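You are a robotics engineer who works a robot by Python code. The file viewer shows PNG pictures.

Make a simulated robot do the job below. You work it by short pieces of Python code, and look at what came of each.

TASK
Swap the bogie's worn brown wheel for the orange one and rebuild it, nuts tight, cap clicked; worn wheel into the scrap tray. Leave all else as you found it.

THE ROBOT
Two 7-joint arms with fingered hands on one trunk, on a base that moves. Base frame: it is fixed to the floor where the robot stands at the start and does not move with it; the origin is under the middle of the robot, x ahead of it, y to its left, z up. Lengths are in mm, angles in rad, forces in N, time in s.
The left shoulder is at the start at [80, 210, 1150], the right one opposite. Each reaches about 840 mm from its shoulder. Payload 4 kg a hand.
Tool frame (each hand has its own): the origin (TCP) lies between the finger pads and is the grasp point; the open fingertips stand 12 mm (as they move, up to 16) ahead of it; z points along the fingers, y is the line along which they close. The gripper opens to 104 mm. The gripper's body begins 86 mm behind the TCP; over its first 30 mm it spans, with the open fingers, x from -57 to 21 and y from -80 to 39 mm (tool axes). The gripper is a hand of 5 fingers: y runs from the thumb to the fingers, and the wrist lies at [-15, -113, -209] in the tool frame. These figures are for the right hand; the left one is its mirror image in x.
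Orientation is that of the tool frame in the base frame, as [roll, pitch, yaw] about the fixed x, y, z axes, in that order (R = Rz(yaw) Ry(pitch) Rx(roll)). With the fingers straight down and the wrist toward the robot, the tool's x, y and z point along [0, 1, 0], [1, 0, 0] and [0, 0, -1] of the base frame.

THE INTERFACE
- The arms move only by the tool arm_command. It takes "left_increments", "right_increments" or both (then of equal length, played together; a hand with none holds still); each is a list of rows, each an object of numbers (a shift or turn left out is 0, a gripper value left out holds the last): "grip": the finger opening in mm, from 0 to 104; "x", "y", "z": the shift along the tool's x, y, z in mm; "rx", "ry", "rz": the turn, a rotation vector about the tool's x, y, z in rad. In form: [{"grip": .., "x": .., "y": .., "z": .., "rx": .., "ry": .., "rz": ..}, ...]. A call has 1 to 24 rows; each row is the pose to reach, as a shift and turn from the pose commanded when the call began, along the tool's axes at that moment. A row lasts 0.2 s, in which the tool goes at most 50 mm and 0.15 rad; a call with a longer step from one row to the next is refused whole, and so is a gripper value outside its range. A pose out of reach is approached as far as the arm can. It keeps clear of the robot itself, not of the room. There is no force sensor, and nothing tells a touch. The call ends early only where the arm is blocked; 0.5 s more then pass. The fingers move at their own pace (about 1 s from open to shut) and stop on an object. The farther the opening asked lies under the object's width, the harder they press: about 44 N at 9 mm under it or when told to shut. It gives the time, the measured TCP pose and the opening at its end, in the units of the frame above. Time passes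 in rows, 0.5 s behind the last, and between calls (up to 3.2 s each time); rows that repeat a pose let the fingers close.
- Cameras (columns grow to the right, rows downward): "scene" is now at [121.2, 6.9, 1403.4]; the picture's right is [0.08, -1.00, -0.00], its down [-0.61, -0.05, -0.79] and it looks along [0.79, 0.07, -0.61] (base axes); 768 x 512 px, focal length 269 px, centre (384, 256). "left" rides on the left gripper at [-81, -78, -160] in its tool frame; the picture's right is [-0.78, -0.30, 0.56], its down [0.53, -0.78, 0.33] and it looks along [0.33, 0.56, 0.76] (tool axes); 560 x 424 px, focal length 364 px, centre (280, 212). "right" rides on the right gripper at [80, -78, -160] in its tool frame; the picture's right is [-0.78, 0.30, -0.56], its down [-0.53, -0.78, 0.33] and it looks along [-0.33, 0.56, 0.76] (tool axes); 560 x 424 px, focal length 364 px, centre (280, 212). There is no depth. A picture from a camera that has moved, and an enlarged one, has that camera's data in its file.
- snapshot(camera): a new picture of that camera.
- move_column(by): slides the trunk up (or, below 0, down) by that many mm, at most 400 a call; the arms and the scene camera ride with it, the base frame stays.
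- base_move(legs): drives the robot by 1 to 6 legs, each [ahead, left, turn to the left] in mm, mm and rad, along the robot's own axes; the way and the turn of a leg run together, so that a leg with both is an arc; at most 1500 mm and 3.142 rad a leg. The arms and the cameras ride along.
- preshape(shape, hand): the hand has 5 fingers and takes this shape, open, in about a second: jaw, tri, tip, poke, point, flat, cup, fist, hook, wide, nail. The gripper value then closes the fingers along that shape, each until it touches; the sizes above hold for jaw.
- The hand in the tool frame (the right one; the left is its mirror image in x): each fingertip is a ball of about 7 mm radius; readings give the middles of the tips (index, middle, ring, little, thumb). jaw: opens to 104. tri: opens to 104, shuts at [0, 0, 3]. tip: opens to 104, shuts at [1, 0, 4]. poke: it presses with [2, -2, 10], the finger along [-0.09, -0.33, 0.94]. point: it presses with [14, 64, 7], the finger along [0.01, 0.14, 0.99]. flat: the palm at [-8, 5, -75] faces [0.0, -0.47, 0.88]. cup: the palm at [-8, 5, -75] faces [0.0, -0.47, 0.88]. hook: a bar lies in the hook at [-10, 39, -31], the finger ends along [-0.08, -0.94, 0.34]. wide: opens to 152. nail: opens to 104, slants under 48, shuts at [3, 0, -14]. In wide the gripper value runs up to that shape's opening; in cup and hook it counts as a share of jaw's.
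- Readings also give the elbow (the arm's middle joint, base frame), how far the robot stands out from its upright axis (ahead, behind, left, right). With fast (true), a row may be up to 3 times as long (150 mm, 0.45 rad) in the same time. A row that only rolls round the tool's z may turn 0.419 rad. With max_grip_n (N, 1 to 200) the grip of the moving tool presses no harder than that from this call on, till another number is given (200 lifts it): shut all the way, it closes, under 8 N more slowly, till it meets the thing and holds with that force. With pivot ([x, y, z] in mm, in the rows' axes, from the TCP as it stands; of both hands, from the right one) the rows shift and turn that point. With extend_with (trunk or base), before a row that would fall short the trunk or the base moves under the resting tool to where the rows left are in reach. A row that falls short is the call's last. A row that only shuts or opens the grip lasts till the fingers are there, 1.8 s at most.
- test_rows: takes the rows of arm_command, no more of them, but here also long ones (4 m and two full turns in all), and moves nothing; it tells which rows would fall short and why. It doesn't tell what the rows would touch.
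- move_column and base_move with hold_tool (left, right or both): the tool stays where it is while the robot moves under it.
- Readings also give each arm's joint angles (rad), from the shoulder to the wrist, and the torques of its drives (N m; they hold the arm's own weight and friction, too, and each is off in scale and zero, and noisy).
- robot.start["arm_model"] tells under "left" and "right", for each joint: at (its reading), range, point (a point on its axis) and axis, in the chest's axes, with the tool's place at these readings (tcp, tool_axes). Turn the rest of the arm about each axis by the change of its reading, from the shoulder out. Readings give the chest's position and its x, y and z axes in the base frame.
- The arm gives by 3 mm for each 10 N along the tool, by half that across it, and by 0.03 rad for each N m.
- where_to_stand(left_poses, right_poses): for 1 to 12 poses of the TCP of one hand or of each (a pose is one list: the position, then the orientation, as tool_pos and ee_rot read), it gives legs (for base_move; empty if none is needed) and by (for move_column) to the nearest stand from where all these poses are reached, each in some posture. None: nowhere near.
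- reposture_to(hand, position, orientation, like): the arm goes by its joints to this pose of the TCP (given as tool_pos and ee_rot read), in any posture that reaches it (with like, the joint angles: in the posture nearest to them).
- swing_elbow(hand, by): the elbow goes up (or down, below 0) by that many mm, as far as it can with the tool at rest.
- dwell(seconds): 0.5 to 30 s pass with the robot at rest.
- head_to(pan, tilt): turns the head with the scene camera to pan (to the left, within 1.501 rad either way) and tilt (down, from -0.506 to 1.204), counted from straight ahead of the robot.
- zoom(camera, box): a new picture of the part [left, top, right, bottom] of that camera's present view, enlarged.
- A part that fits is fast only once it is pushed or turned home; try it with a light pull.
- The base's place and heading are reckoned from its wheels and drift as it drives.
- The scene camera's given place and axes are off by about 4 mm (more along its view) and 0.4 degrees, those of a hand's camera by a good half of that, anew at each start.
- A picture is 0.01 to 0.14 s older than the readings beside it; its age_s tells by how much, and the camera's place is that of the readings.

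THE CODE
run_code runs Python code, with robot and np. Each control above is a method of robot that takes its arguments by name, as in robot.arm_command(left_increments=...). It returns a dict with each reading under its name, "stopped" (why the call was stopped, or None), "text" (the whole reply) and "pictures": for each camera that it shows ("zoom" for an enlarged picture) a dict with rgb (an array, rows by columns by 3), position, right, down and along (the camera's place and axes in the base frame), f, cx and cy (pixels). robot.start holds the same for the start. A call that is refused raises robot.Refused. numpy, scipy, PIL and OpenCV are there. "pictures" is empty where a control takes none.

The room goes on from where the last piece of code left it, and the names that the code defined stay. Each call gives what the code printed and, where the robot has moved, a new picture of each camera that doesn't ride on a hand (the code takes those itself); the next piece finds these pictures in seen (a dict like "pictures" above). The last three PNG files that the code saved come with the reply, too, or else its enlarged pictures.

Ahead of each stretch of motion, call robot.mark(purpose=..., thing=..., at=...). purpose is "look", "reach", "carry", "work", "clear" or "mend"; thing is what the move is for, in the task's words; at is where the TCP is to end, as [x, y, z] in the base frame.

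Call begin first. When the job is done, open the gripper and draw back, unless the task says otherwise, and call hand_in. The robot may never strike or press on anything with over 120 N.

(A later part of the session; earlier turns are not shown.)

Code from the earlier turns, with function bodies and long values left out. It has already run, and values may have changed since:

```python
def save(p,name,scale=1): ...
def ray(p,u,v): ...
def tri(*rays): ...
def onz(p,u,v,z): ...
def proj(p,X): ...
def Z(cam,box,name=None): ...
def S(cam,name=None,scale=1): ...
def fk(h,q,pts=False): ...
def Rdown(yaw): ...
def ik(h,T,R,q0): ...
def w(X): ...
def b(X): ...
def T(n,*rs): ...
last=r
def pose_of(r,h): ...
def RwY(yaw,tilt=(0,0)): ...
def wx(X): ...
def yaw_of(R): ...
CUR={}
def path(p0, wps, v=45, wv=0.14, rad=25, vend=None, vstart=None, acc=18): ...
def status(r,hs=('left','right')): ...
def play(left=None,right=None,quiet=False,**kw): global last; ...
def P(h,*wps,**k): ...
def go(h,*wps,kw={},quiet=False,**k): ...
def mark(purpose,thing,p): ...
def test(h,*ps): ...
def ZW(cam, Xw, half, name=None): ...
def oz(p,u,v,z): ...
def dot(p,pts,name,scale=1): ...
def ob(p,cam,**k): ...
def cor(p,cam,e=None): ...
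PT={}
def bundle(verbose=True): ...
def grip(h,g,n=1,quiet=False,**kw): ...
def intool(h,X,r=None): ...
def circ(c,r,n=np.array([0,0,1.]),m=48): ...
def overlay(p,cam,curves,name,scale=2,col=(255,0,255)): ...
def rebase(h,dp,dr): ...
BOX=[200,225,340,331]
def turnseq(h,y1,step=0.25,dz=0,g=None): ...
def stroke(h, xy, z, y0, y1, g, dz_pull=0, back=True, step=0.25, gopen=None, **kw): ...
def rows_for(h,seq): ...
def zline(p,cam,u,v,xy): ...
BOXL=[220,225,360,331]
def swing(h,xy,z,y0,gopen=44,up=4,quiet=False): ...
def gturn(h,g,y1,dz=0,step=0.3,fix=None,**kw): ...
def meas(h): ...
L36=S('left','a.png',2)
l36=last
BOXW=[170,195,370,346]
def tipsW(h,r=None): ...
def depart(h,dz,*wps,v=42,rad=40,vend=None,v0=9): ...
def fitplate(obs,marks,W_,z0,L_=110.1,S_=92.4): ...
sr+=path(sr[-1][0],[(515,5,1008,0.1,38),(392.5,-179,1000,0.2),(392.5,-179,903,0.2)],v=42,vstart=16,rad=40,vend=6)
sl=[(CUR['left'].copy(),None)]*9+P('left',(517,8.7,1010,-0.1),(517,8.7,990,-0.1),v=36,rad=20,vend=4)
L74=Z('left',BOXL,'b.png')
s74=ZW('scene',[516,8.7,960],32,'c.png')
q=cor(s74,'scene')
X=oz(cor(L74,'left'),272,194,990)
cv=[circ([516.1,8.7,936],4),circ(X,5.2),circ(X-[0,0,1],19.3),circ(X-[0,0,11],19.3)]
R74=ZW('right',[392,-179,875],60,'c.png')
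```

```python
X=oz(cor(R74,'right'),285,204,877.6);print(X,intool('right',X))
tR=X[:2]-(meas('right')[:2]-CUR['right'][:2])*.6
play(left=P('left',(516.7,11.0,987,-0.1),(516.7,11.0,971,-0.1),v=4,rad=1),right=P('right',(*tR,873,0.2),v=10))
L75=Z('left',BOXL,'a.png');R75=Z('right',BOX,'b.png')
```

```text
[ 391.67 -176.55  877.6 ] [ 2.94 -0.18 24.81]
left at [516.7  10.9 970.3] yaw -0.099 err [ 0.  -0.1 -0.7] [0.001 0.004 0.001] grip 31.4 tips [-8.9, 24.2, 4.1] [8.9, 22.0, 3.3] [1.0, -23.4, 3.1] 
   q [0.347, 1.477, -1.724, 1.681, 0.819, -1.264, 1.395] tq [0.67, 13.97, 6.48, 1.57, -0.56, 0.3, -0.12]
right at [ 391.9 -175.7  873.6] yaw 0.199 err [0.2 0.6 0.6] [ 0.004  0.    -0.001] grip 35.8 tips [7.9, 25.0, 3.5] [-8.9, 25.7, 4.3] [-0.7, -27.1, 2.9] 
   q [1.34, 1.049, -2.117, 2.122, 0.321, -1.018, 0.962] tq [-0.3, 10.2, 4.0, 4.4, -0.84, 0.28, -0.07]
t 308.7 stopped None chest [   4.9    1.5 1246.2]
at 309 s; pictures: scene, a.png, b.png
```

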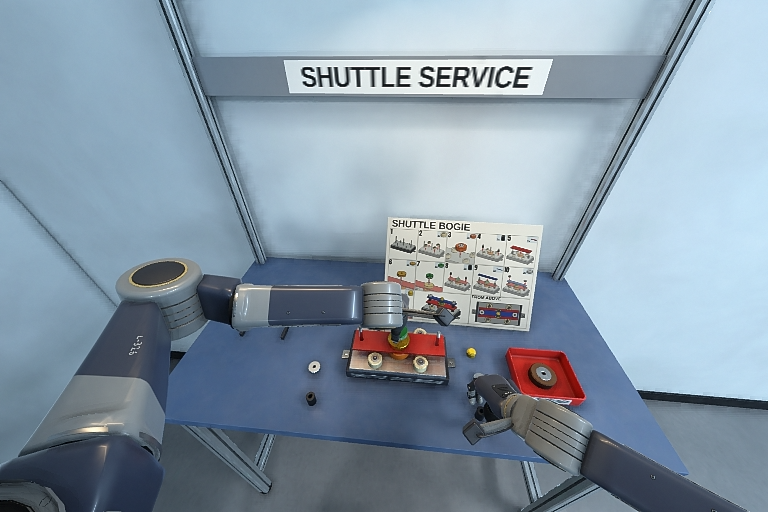

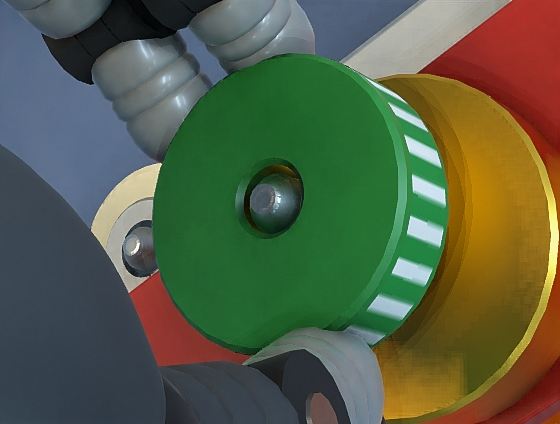

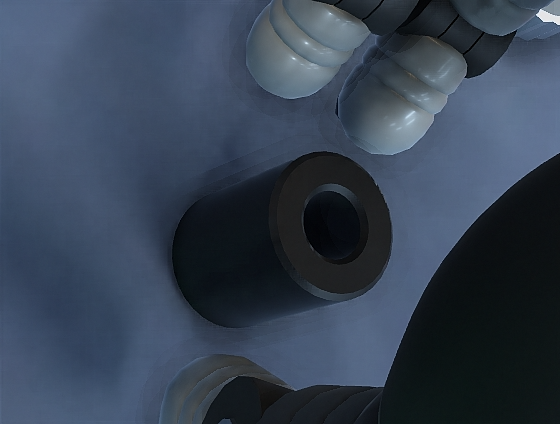

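```python
go('left',(516.7,11.0,948.8,-0.1),v=9,vend=3)
mark('reach','right spacer',CUR['right'])
play(left=[(CUR['left'].copy(),54)],right=[(CUR['right'].copy(),12.5)],max_grip_n=10)
R76=Z('right',BOX,'a.png');r76=last
mark('carry','right spacer',(516.4,-84.2,1004))
sl=P('left',(516.7,11,992,-0.1),v=18,vstart=4,vend=16,acc=7)
sl+=path(sl[-1][0],[(515,15,1008,-0.1,38),(391.5,200,1000,-0.2),(391.5,200,903,-0.2)],v=42,vstart=16,rad=40,vend=6)
sr=[(CUR['right'].copy(),None)]*2+depart('right',10,(392,-176,1020,0.2),(516.4,-84.2,1020,0.2),(516.4,-84.2,1004,0.2),v=34,vend=4,v0=6,rad=30)
play(left=sl,right=sr)
R77=Z('right',BOX,'b.png');s77=ZW('scene',[516,-84,975],25,'c.png')
```

```text
left at [516.2  11.3 949.8] yaw -0.102 err [-0.5  0.3  1. ] [-0.003 -0.    -0.002] grip 31.3 tips [-8.9, 24.2, 4.1] [8.9, 22.0, 3.3] [1.0, -23.4, 3.1] 
   q [0.346, 1.429, -1.756, 1.665, 0.763, -1.237, 1.41] tq [1.28, 11.37, 5.06, 1.86, -0.54, 0.33, -0.02]
t 309.8 stopped None chest [   4.7    1.5 1246.2]
left at [516.8  12.4 948.5] yaw -0.102 err [ 0.1  1.4 -0.3] [-0.003  0.002 -0.002] grip 53.8 tips [-9.0, 34.3, 4.4] [9.4, 33.9, 4.0] [0.5, -34.7, 2.4] 
   q [0.346, 1.428, -1.758, 1.665, 0.761, -1.237, 1.412] tq [1.34, 13.34, 6.34, 2.1, -0.59, 0.21, -0.13]
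right at [ 392.1 -175.9  874. ] yaw 0.199 err [0.4 0.4 1. ] [ 0.003  0.    -0.001] grip 14.6 tips [8.3, 13.5, 3.4] [-9.2, 14.0, 3.9] [1.1, -13.7, 1.9] 
   q [1.34, 1.051, -2.115, 2.124, 0.323, -1.019, 0.962] tq [-0.02, 9.55, 3.89, 4.13, -0.97, 0.37, -0.07]
t 311.3 stopped None chest [   5.     1.4 1246.1]
left at [390.9 199.8 902.5] yaw -0.199 err [-0.6 -0.2 -0.5] [-0.005  0.003  0.001] grip 36.4 tips [-8.8, 25.6, 3.9] [9.3, 26.4, 3.5] [-0.4, -26.8, 2.8] 
   q [1.283, 1.339, -2.101, 2.192, 0.463, -0.927, 1.121] tq [0.95, 8.85, 4.67, 4.26, -0.39, 0.44, -0.07]
right at [ 516.1  -83.9 1003.9] yaw 0.200 err [-0.3  0.3 -0.1] [ 0.004 -0.003  0.   ] grip 11.8 tips [9.1, 11.6, 4.4] [-8.8, 13.1, 4.3] [1.7, -13.7, 2.6] 
   q [0.656, 1.344, -1.506, 1.829, 0.831, -1.314, 0.995] tq [-0.36, 15.61, 5.34, 0.93, -0.91, 0.28, -0.09]
t 315.7 stopped None chest [   5.1    2.8 1242.1]
at 316 s; pictures: scene, a.png, b.png, c.png
```

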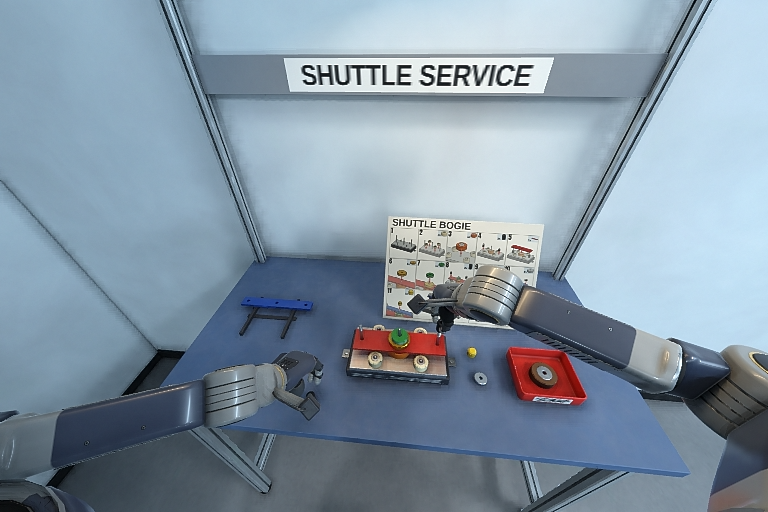

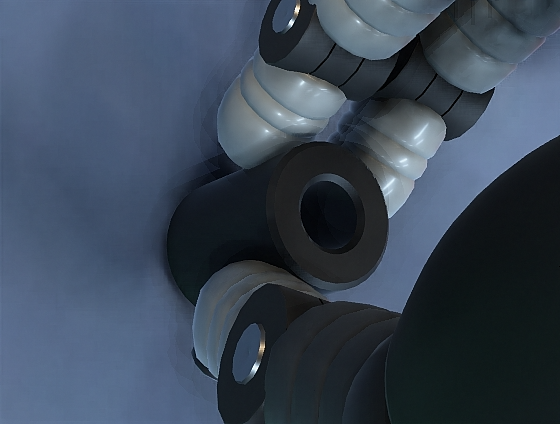

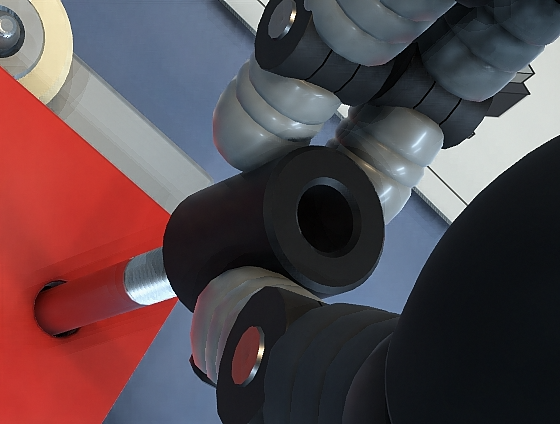

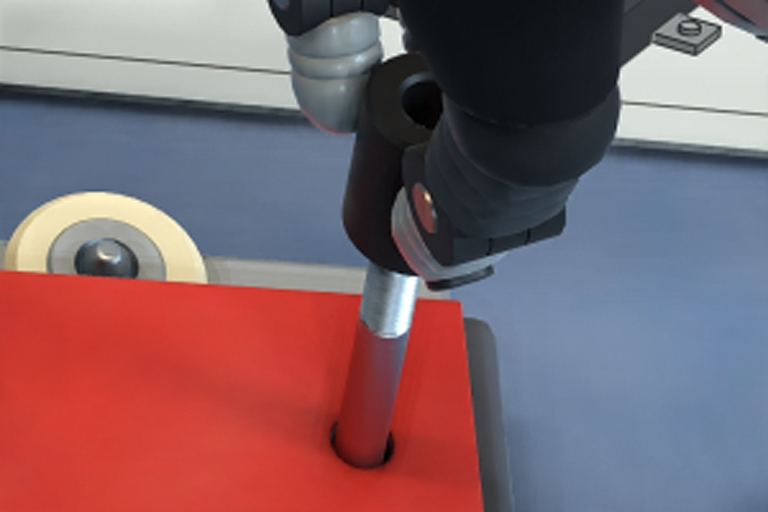

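```python
def studcv(xy,ztop,zb,r): return [circ([*xy,924],4),circ([*xy,958],4),circ([*xy,ztop],5.2),circ([*xy,ztop-1],r),circ([*xy,zb+1],r)]
cv=studcv([516,-83.7],1008,979.7,9.9)
overlay(R77,'right',cv,'a.png',scale=2);overlay(s77,'scene',cv,'b.png',scale=1)
L77=ZW('left',[391,201,875],60,'c.png')
```

```text
at 316 s; pictures: a.png, b.png, c.png
```

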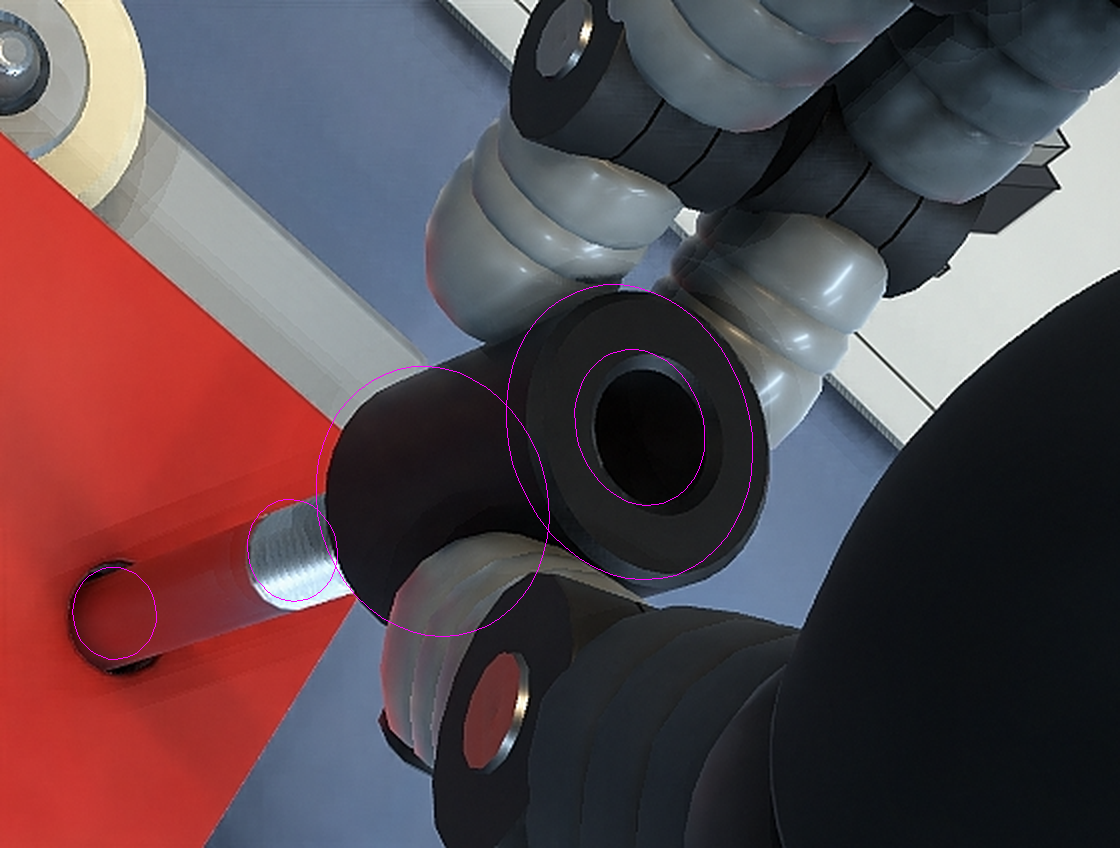

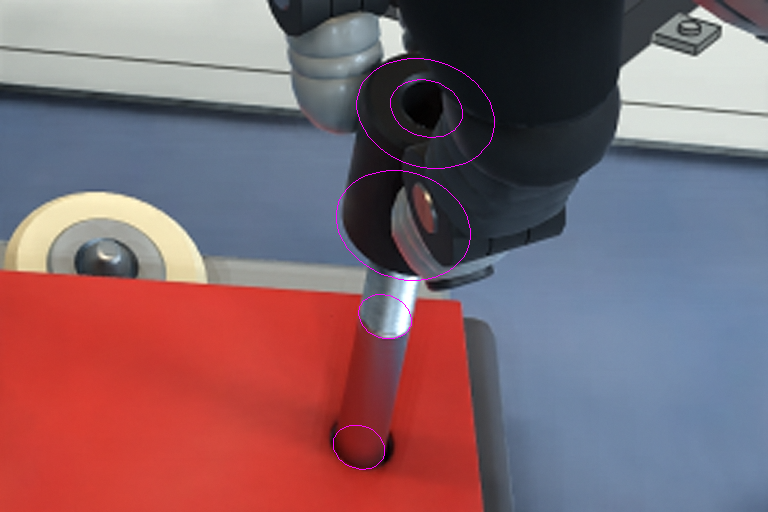

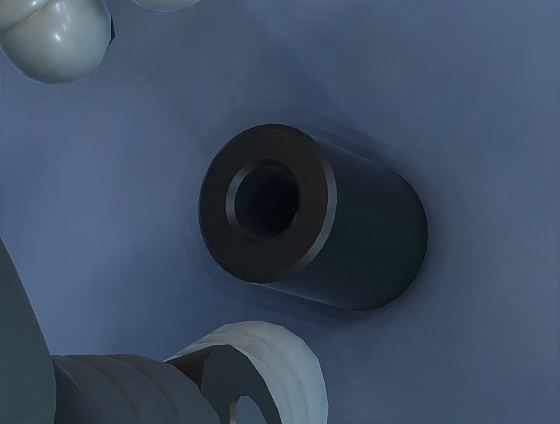

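```python
X=oz(cor(L77,'left'),263,200,877.6);print(X,intool('left',X))
tL=X[:2]-(meas('left')[:2]-CUR['left'][:2])*.6
play(right=P('right',(516.3,-83.6,1001,0.2),(516.3,-83.6,986,0.2),v=4,rad=1),left=P('left',(*tL,874,-0.2),v=10))
R78=Z('right',BOX,'a.png');L78=Z('left',BOXL,'b.png')
```

```text
[391.28 199.96 877.6 ] [ 0.33  0.42 24.9 ]
left at [391.6 200.6 874. ] yaw -0.199 err [-0.1  0.6  0. ] [-0.005  0.003  0.001] grip 36.4 tips [-8.8, 25.6, 3.9] [9.3, 26.4, 3.5] [-0.4, -26.8, 2.8] 
   q [1.297, 1.253, -2.176, 2.126, 0.356, -0.892, 1.122] tq [1.59, 8.75, 4.42, 4.28, -0.48, 0.59, -0.09]
right at [515.1 -83.2 987.1] yaw 0.200 err [-1.2  0.4  1.1] [ 0.004 -0.003  0.   ] grip 13.1 tips [8.6, 12.7, 3.6] [-8.8, 13.1, 4.3] [0.1, -14.3, 3.1] 
   q [0.66, 1.312, -1.552, 1.82, 0.785, -1.279, 1.009] tq [0.36, 14.47, 5.6, 1.34, -1.17, 0.38, -0.08]
t 317.2 stopped None chest [   4.5    3.4 1244.4]
at 317 s; pictures: scene, a.png, b.png
```

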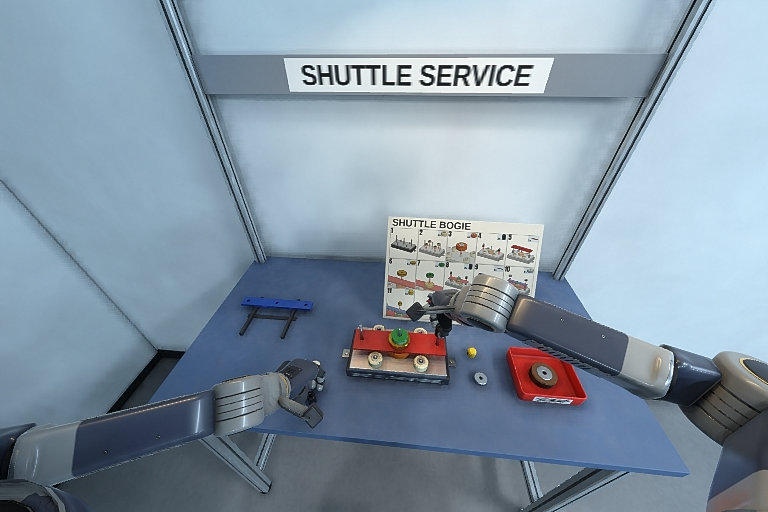

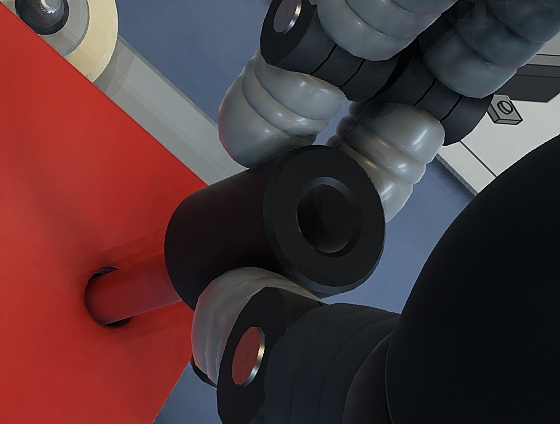

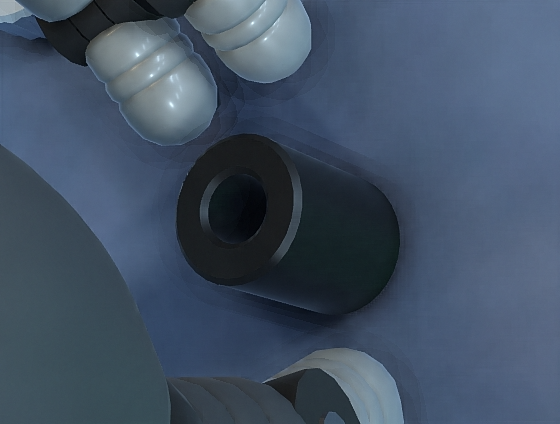

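```python
go('right',(516.5,-83.8,947.6,0.2),v=10,vend=3)
mark('reach','left spacer',CUR['left'])
play(right=[(CUR['right'].copy(),40)],left=[(CUR['left'].copy(),12.5)],max_grip_n=10)
L79=Z('left',BOXL,'a.png');l79=last
mark('carry','left spacer',(517.2,100.6,1005))
sr=P('right',(516.5,-83.8,992,0.2),v=18,vstart=4,vend=16,acc=7)
sr+=path(sr[-1][0],[(515,-88,1008,0.25,44),(480,-215,1010,0.9)],v=42,vstart=16,rad=30)
sl=[(CUR['left'].copy(),None)]*2+depart('left',10,(392,200,1020,-0.2),(517.2,100.6,1020,-0.2),(517.2,100.6,1005,-0.2),v=34,vend=4,v0=6,rad=30)
play(left=sl,right=sr)
L80=Z('left',BOXL);s80=ZW('scene',[516,101,975],25)
zt=meas('left')[2]+877.6-wx(l79['left_tool_pos'])[2]
cv=studcv([516.3,101],zt,zt-28.3,9.9)
overlay(L80,'left',cv,'b.png',scale=2);overlay(s80,'scene',cv,'c.png',scale=1)
```

```text
right at [516.1 -83.6 948.7] yaw 0.200 err [-0.4  0.2  1.1] [ 0.004 -0.003  0.   ] grip 12.1 tips [8.6, 12.7, 3.6] [-8.8, 13.1, 4.3] [-0.2, -15.1, 3.0] 
   q [0.674, 1.23, -1.627, 1.789, 0.684, -1.213, 1.019] tq [-0.05, 14.33, 4.84, 1.81, -1.01, 0.21, -0.15]
t 318.7 stopped None chest [   4.1    3.5 1244.8]
left at [391.6 200.6 873.8] yaw -0.199 err [-0.1  0.6 -0.2] [-0.005  0.003  0.001] grip 16.4 tips [-9.1, 12.8, 3.3] [9.1, 13.9, 3.5] [-1.2, -14.0, 2.5] 
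   q [1.297, 1.251, -2.178, 2.124, 0.354, -0.89, 1.122] tq [1.22, 8.79, 4.84, 4.43, -0.39, 0.49, -0.08]
right at [516.2 -83.8 948.3] yaw 0.200 err [-0.3  0.   0.7] [ 0.004 -0.003  0.   ] grip 39.0 tips [8.7, 26.2, 3.8] [-9.3, 26.2, 3.8] [-0.2, -27.9, 3.2] 
   q [0.674, 1.23, -1.628, 1.789, 0.684, -1.213, 1.019] tq [0.14, 14.66, 5.24, 2.12, -1.05, 0.35, -0.04]
t 320.4 stopped None chest [   4.5    3.4 1244.8]
left at [ 516.2  101.  1004.8] yaw -0.198 err [-1.   0.4 -0.2] [-0.002 -0.     0.002] grip 15.7 tips [-9.1, 12.8, 3.3] [9.1, 13.9, 3.5] [0.6, -13.0, 1.6] 
   q [0.691, 1.587, -1.698, 1.838, 0.972, -1.101, 1.126] tq [1.16, 12.83, 6.52, 1.12, -0.42, 0.5, -0.13]
right at [ 478.9 -215.4 1009.8] yaw 0.895 err [-1.1 -0.4 -0.2] [ 0.003 -0.006 -0.005] grip 42.4 tips [9.0, 29.5, 4.0] [-9.3, 28.7, 3.7] [-0.1, -29.7, 2.9] 
   q [1.182, 1.323, -1.461, 1.763, 1.573, -1.108, -0.384] tq [-0.1, 13.35, 5.28, 1.6, 0.22, 0.68, 0.0]
t 324.6 stopped None chest [   5.2    1.9 1244.9]
at 325 s; pictures: scene, a.png, b.png, c.png
```

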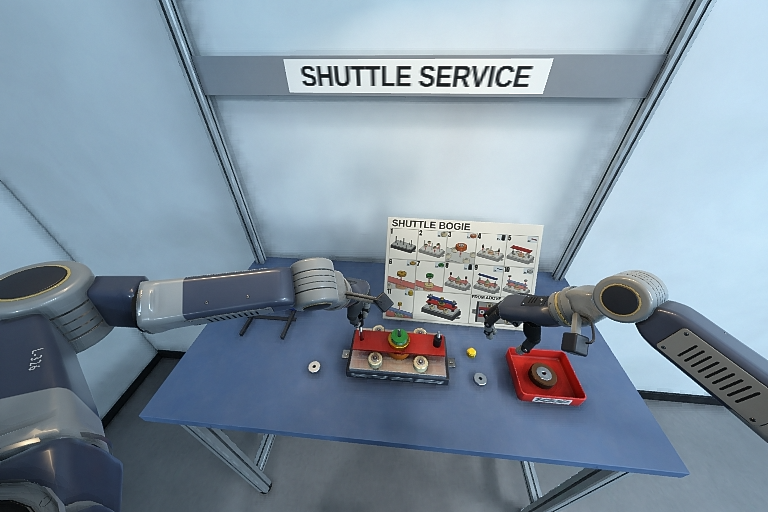

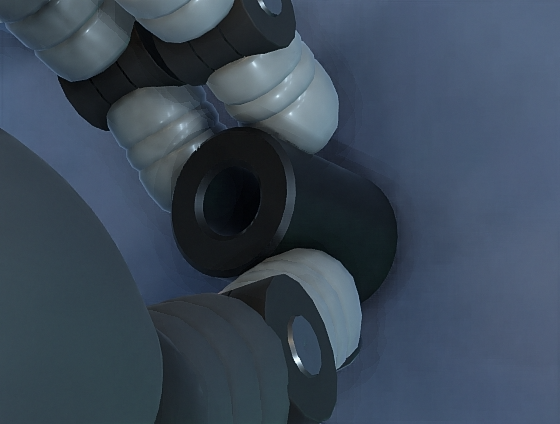

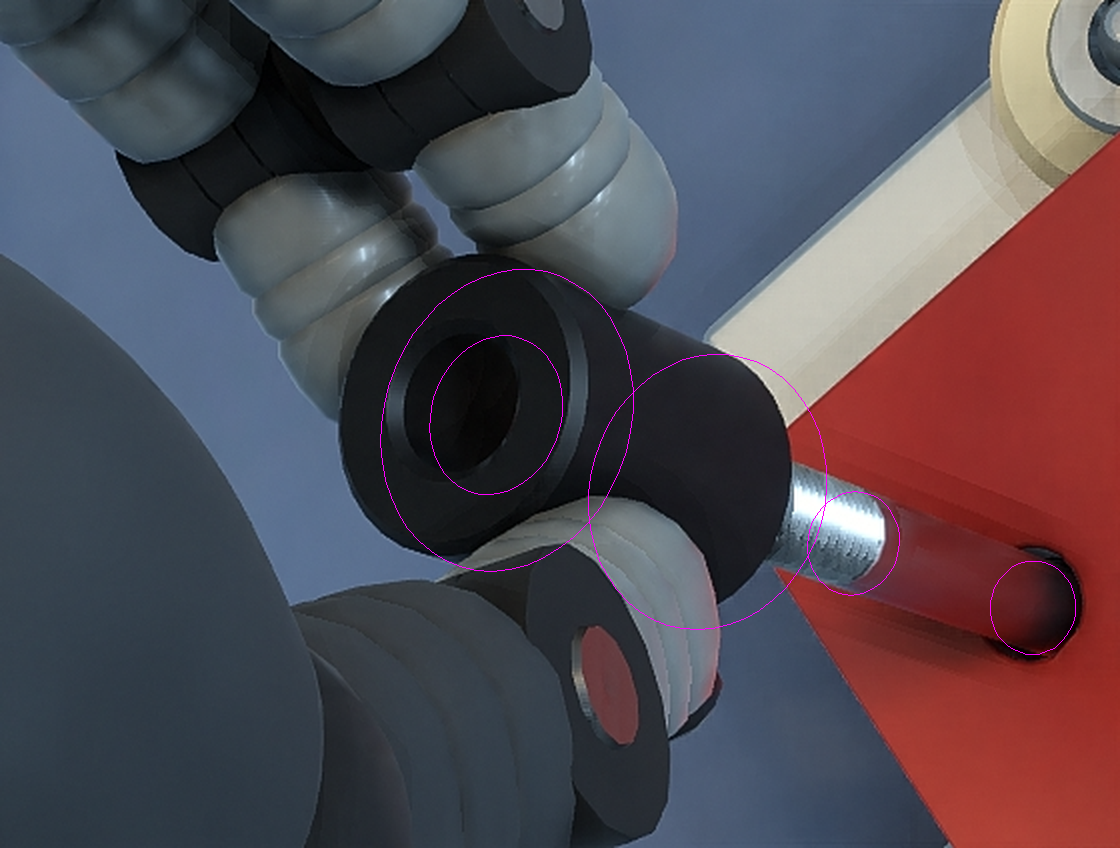

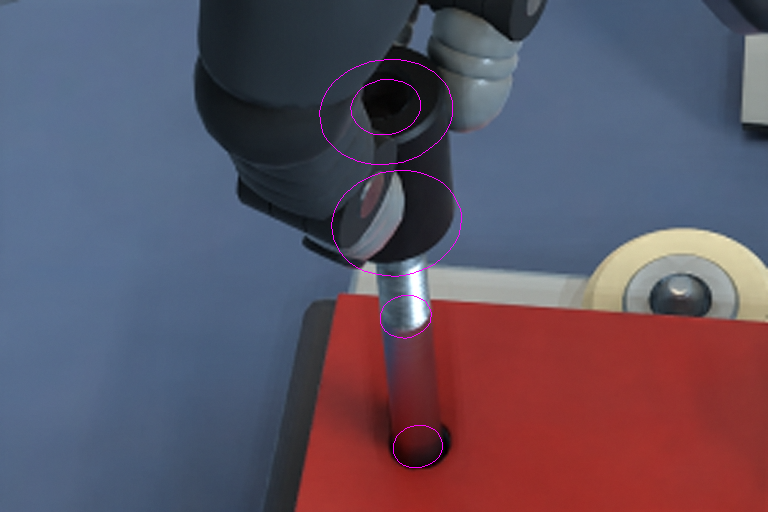

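```python
go('left',(516.8,100.0,1002,-0.2),(516.8,100.0,988,-0.2),v=4,rad=1)
L81=Z('left',BOXL,'a.png')
```

```text
left at [516.6 101.  987.1] yaw -0.198 err [-0.2  1.  -0.9] [-0.002 -0.001  0.002] grip 15.6 tips [-9.1, 12.8, 3.3] [9.1, 13.0, 3.0] [0.6, -13.0, 1.6] 
   q [0.686, 1.546, -1.731, 1.829, 0.916, -1.084, 1.141] tq [1.47, 11.65, 5.49, 0.55, -0.73, 0.45, -0.1]
t 326.0 stopped None chest [   4.8    1.8 1244.9]
at 326 s; pictures: scene, a.png
```

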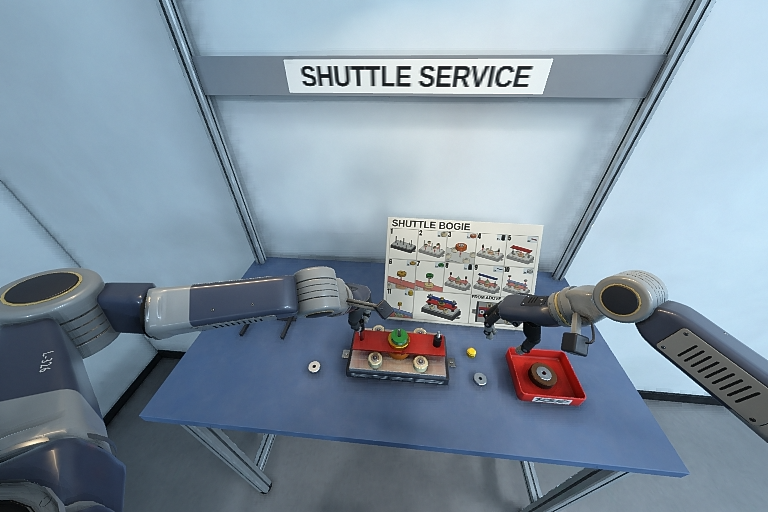

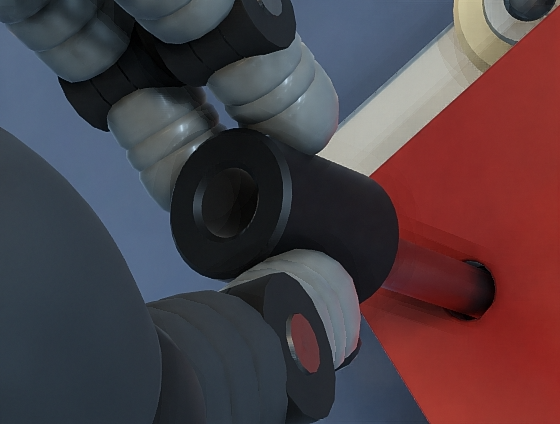

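```python
q=cor(L36,'left');Hc=oz(q,575/2,563/2,870.8);Hr=oz(q,903/2,371/2,870.8);d=Hc-Hr
yawp=float(np.arctan2(-d[0],d[1]));print(Hc,Hr,np.linalg.norm(d),yawp,intool('left',Hc,l36))
go('left',(516.8,100.0,949.3,-0.2),v=10,vend=3)
mark('clear','left spacer',(516.8,100,1000))
grip('left',40,quiet=True)
L82=Z('left',BOXL,'c.png')
mark('reach','blue plate',(662,391,895))
gx,gy=Hc[0]+1.3,Hc[1]-.7
sl=P('left',(516.8,100,990,-0.2),v=18,vstart=4,vend=16,acc=7)
sl+=path(sl[-1][0],[(520,106,1010,-0.2,48),(gx,gy,965,yawp),(gx,gy,893,yawp)],v=42,vstart=16,rad=40,vend=6)
play(left=sl)
L83=S('left','a.png',2);s83=ZW('scene',[516,7,930],64,'b.png')
```

```text
[660.79 390.32 870.8 ] [659.68 298.63 870.8 ] 91.69671858905312 -0.012105418030825578 [-1.19 -0.64  0.2 ]
left at [515.3  99.9 949.6] yaw -0.198 err [-1.5 -0.1  0.3] [-0.002 -0.     0.002] grip 12.9 tips [-9.0, 11.9, 3.8] [8.5, 12.0, 2.4] [-0.8, -14.2, 3.2] 
   q [0.677, 1.473, -1.81, 1.799, 0.812, -1.037, 1.182] tq [1.3, 12.53, 6.0, 1.56, -0.67, 0.48, -0.09]
t 327.4 stopped None chest [   4.5    1.3 1242.8]
left at [661.5 390.1 893.4] yaw -0.010 err [-0.6  0.5  0.4] [-0.    -0.     0.002] grip 47.0 tips [-9.0, 30.5, 4.3] [8.3, 31.4, 3.9] [-0.1, -32.0, 3.4] 
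   q [0.867, 1.335, -1.714, 0.915, 1.403, -0.668, 0.103] tq [1.02, 17.5, 5.41, 1.76, -0.01, 0.89, -0.03]
t 333.3 stopped None chest [   4.9    2.6 1244.9]
at 333 s; pictures: scene, c.png, a.png, b.png
```

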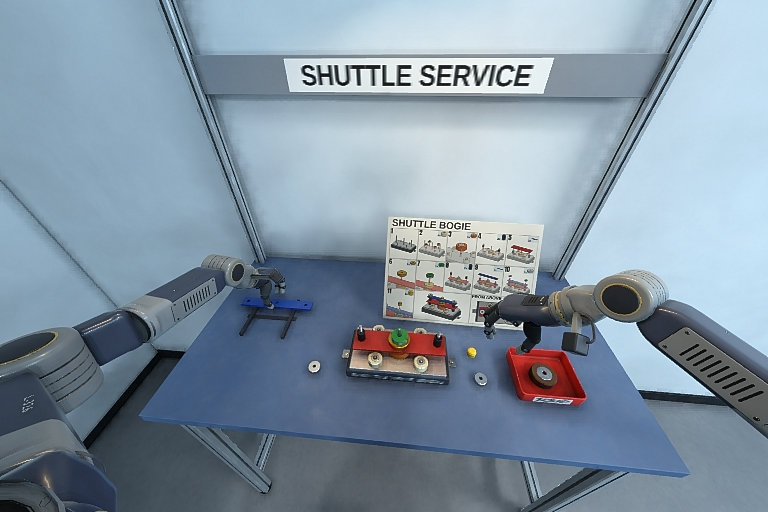

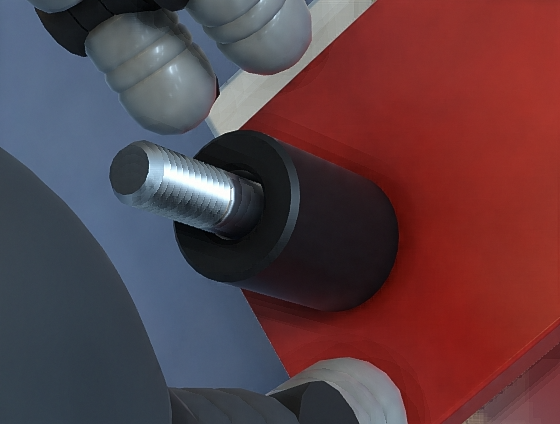

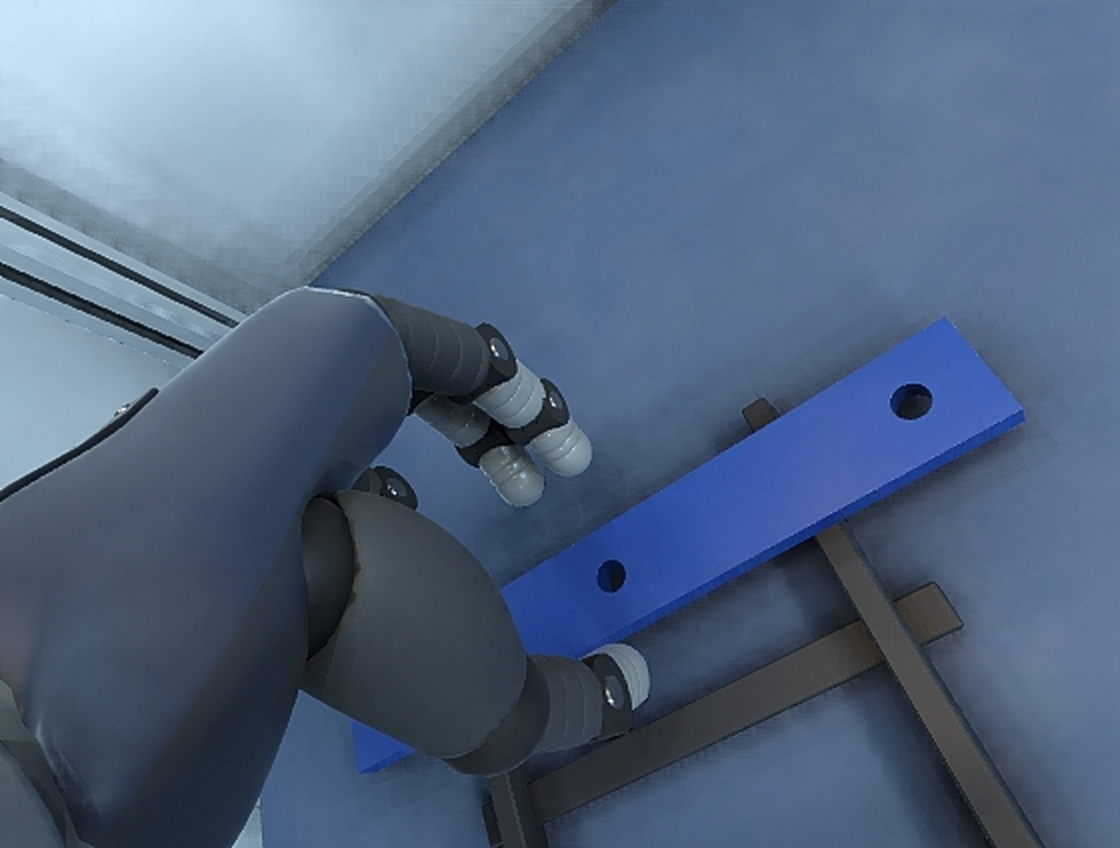

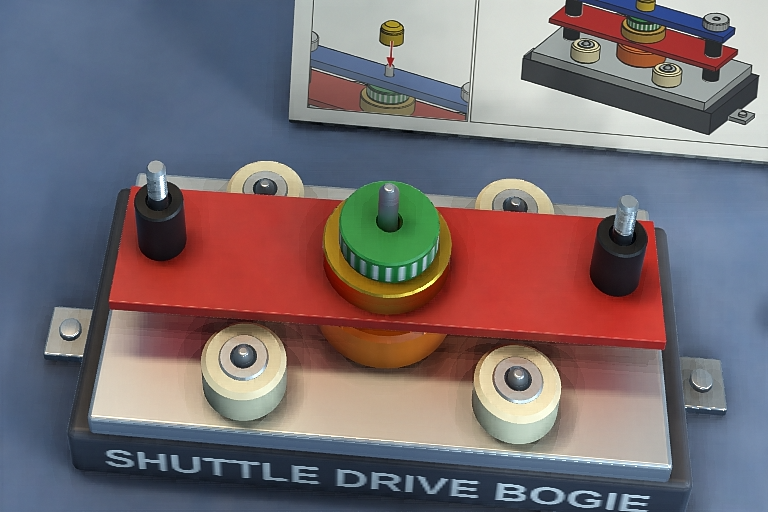

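```python
q=cor(L83,'left');Hc=oz(q,611/2,575/2,870.8);Hr=oz(q,911/2,401/2,870.8);print(Hc,Hr)
tL=Hc[:2]-(meas('left')[:2]-CUR['left'][:2])
go('left',(*tL,871.3,yawp),v=10)
grip('left',21,max_grip_n=26)
L84=S('left','a.png');l84=last
mark('carry','blue plate',(517.5,9.5,987))
play(left=depart('left',12,(655,380,1010,yawp),(517.5,9.5,1010,0),(517.5,9.5,987,0),v=36,vend=4,v0=6))
La=Z('left',[400,105,560,235],'a.png');Lb=Z('left',[135,255,345,420],'b.png');s85=ZW('scene',[516,7,950],64,'c.png');L85=S('left')
```

```text
[659.76 389.26 870.8 ] [658.46 298.08 870.8 ]
left at [659.7 388.7 871.5] yaw -0.012 err [-0.7 -0.1  0.2] [ 0.002 -0.     0.   ] grip 47.0 tips [-9.0, 30.5, 4.3] [8.3, 31.4, 3.9] [-0.1, -32.0, 3.4] 
   q [0.857, 1.29, -1.717, 0.883, 1.382, -0.635, 0.089] tq [0.72, 16.71, 5.27, 2.11, 0.09, 0.99, -0.04]
t 334.3 stopped None chest [   4.9    2.6 1244.9]
left at [659.7 388.9 871.1] yaw -0.010 err [-0.7  0.1 -0.2] [-0.    -0.     0.002] grip 24.7 tips [-7.8, 19.8, 2.9] [7.7, 20.2, 2.9] [-0.1, -19.1, 3.5] 
   q [0.857, 1.29, -1.716, 0.881, 1.384, -0.635, 0.087] tq [0.66, 17.16, 5.84, 1.96, 0.12, 1.13, -0.07]
t 335.6 stopped None chest [   5.     2.6 1244.9]
left at [517.2  11.3 988. ] yaw -0.003 err [-0.3  1.8  1. ] [ 0.001 -0.002 -0.003] grip 24.8 tips [-8.3, 20.3, 3.9] [9.1, 20.0, 4.4] [-0.1, -19.1, 3.5] 
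   q [0.295, 1.59, -1.768, 1.674, 0.904, -1.295, 1.536] tq [0.76, 13.52, 6.55, 1.38, -0.77, 0.16, 0.01]
t 341.1 stopped None chest [6.0000e+00 1.1000e+00 1.2455e+03]
at 341 s; pictures: scene, a.png, b.png, c.png
```

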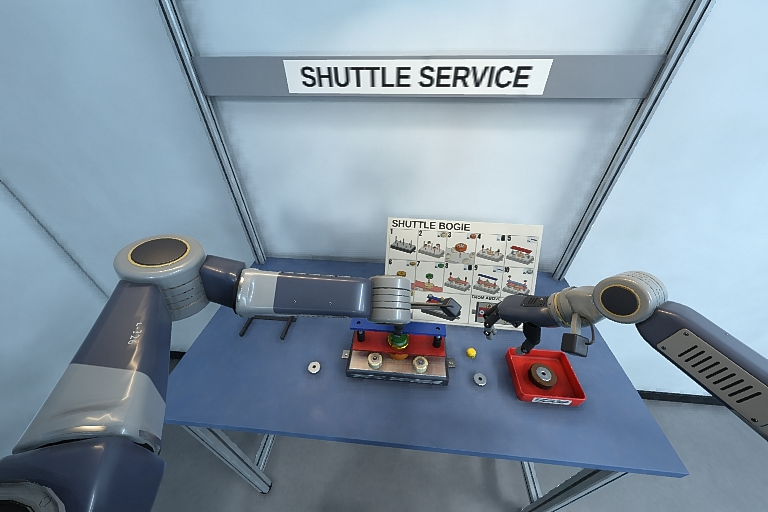

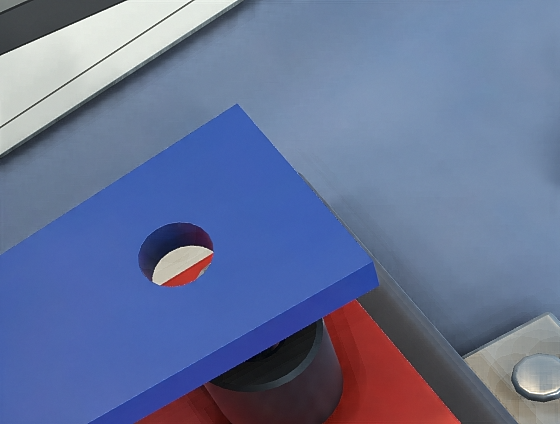

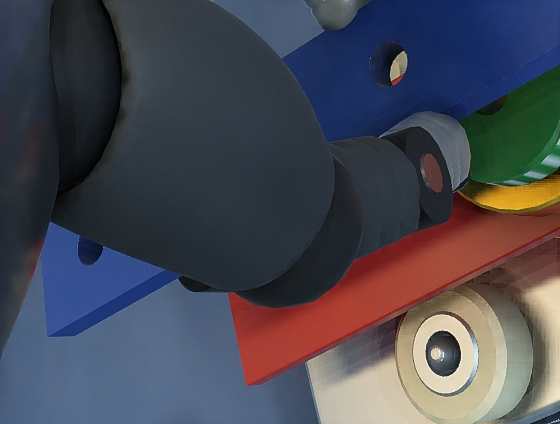

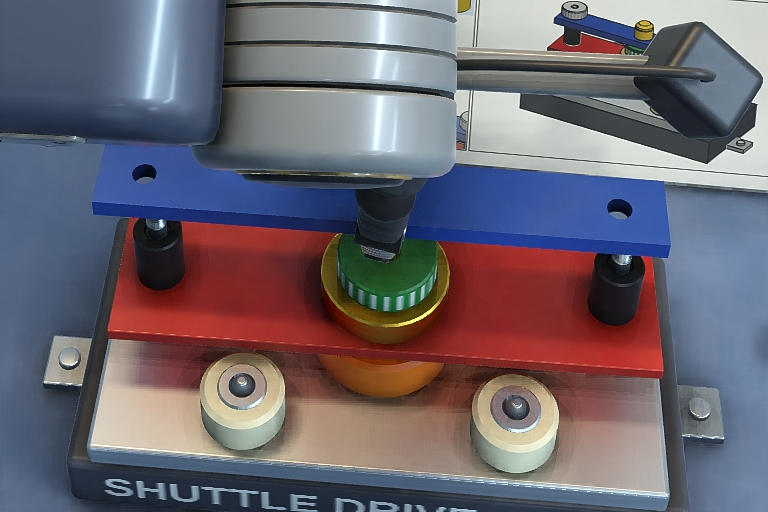

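```python
o=[(La,'left','HR',176,254.5),(La,'left','BR',238,103),(La,'left','FR',373,262),(Lb,'left','HC',389,65),(Lb,'left','FL',48,336),
   (s85,'scene','HR',620,209),(s85,'scene','HL',145,174),(s85,'scene','FR',670,246),(s85,'scene','BR',666,183),(s85,'scene','FL',93,203)]
m=[(La,'left','Rbolt',540,377),(Lb,'left','FLpin',437,354),(s85,'scene','Lbolt',69,356),(s85,'scene','Rbolt',700,407),(s85,'scene','FLpin',242,379),(s85,'scene','FRpin',517,402)]
x=fitplate(o,m,29.8,988)
print(proj(cor(La,'left'),b(PT['Rnut'])))
```

```text
left HR [ 0.2 -0. ]; left BR [-0.   0.2]; left FR [0.  0.1]; left HC [-0.1 -0.1]; left FL [0.1 0.1]; scene HR [0.3 0.1]; scene HL [-0.1  0.1]; scene FR [ 0.3 -0.2]; scene BR [-0.7 -0.7]; scene FL [ 0.  -0.3]; left Rbolt [ 0.  -0.2]; left FLpin [-0.3 -0. ]; scene Lbolt [ 0.2 -0.2]; scene Rbolt [-0.2  0.1]; scene FLpin [0.3 0.5]; scene FRpin [-0.3  0.5]; 
rot [-0.0022 -0.0011 -0.0089]
HL [519.  104.5 985.1] off [2.6 3.6 9.8]
HC [518.2  12.1 985.3] off [ 2.   3.6 12.3]
HR [517.4 -80.3 985.5] off [ 1.4  3.4 11.1]
[227.73894702 274.51256923]
at 341 s; pictures: none, as the robot has not moved
```

```python
go('left',(515.6,6.2,986.5,0.006),v=3)
La=Z('left',[400,105,560,235],'a.png');sa=ZW('scene',[516,101,980],11,'b.png');sb=ZW('scene',[516,-84,980],11,'c.png')
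```

```text
left at [514.8   5.2 987.1] yaw 0.008 err [-0.8 -1.   0.6] [ 0.004 -0.002  0.002] grip 24.8 tips [-8.3, 20.3, 3.9] [8.5, 19.7, 2.8] [-0.4, -21.1, 3.0] 
   q [0.278, 1.588, -1.766, 1.67, 0.904, -1.312, 1.552] tq [1.13, 13.39, 6.48, 0.8, -0.74, 0.05, -0.05]
t 341.9 stopped None chest [6.1000e+00 8.0000e-01 1.2455e+03]
at 342 s; pictures: scene, a.png, b.png, c.png
```

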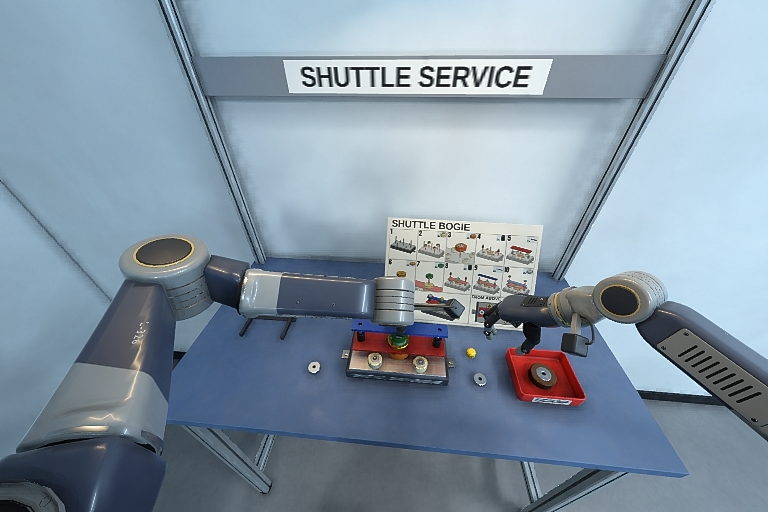

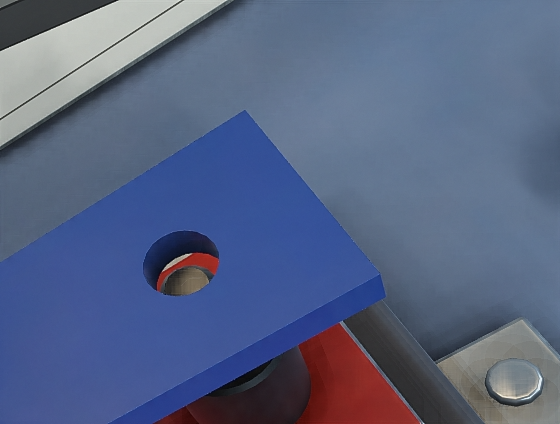

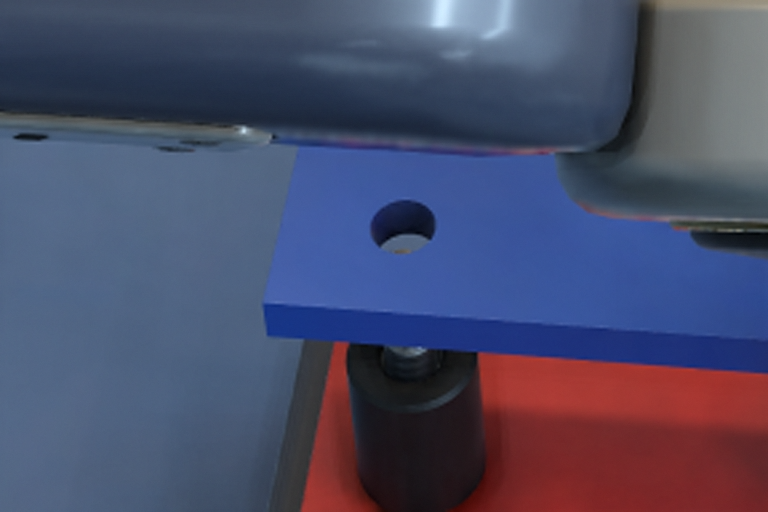

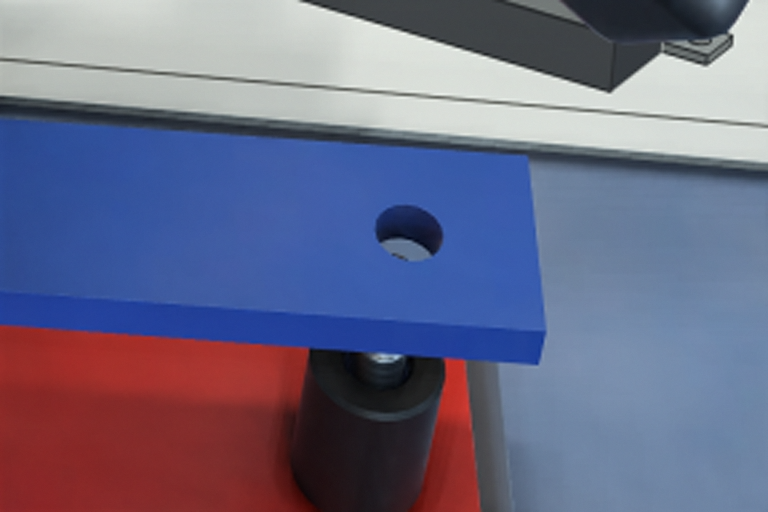

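```python
for zt in (984,985):
    q=cor(La,'left');print('R (hand)',oz(q,181,263,zt)-oz(q,187,286,974.5),end=' ')
    q=cor(sa,'scene');print('L (scene)',oz(q,403,226,zt)-oz(q,402,266,975),end=' ')
    q=cor(sb,'scene');print('R (scene)',oz(q,409,233,zt)-oz(q,393,270,974.5))
```

```text
R (hand) [-0.99 -0.72  9.5 ] L (scene) [ 0.34 -0.65  9.  ] R (scene) [-0.53 -1.11  9.5 ]
R (hand) [-1.47 -0.67 10.5 ] L (scene) [-0.43 -0.83 10.  ] R (scene) [-1.3  -0.93 10.5 ]
at 342 s; pictures: none, as the robot has not moved
```

```python
mark('carry','blue plate',(516.2,7.1,961))
go('left',(516.2,7.1,985.3,0.011),(516.2,7.1,973,0.011),v=3,rad=.5)
L86=S('left','a.png',2)
```

```text
left at [515.7   6.6 974. ] yaw 0.008 err [-0.5 -0.5  1. ] [ 0.004 -0.002 -0.003] grip 24.7 tips [-9.8, 19.8, 3.1] [8.2, 19.7, 2.6] [0.1, -19.2, 3.5] 
   q [0.279, 1.555, -1.789, 1.662, 0.869, -1.295, 1.562] tq [0.69, 14.31, 6.35, 1.41, -0.79, 0.24, -0.08]
t 343.3 stopped None chest [6.1000e+00 1.0000e+00 1.2455e+03]
at 343 s; pictures: scene, a.png
```

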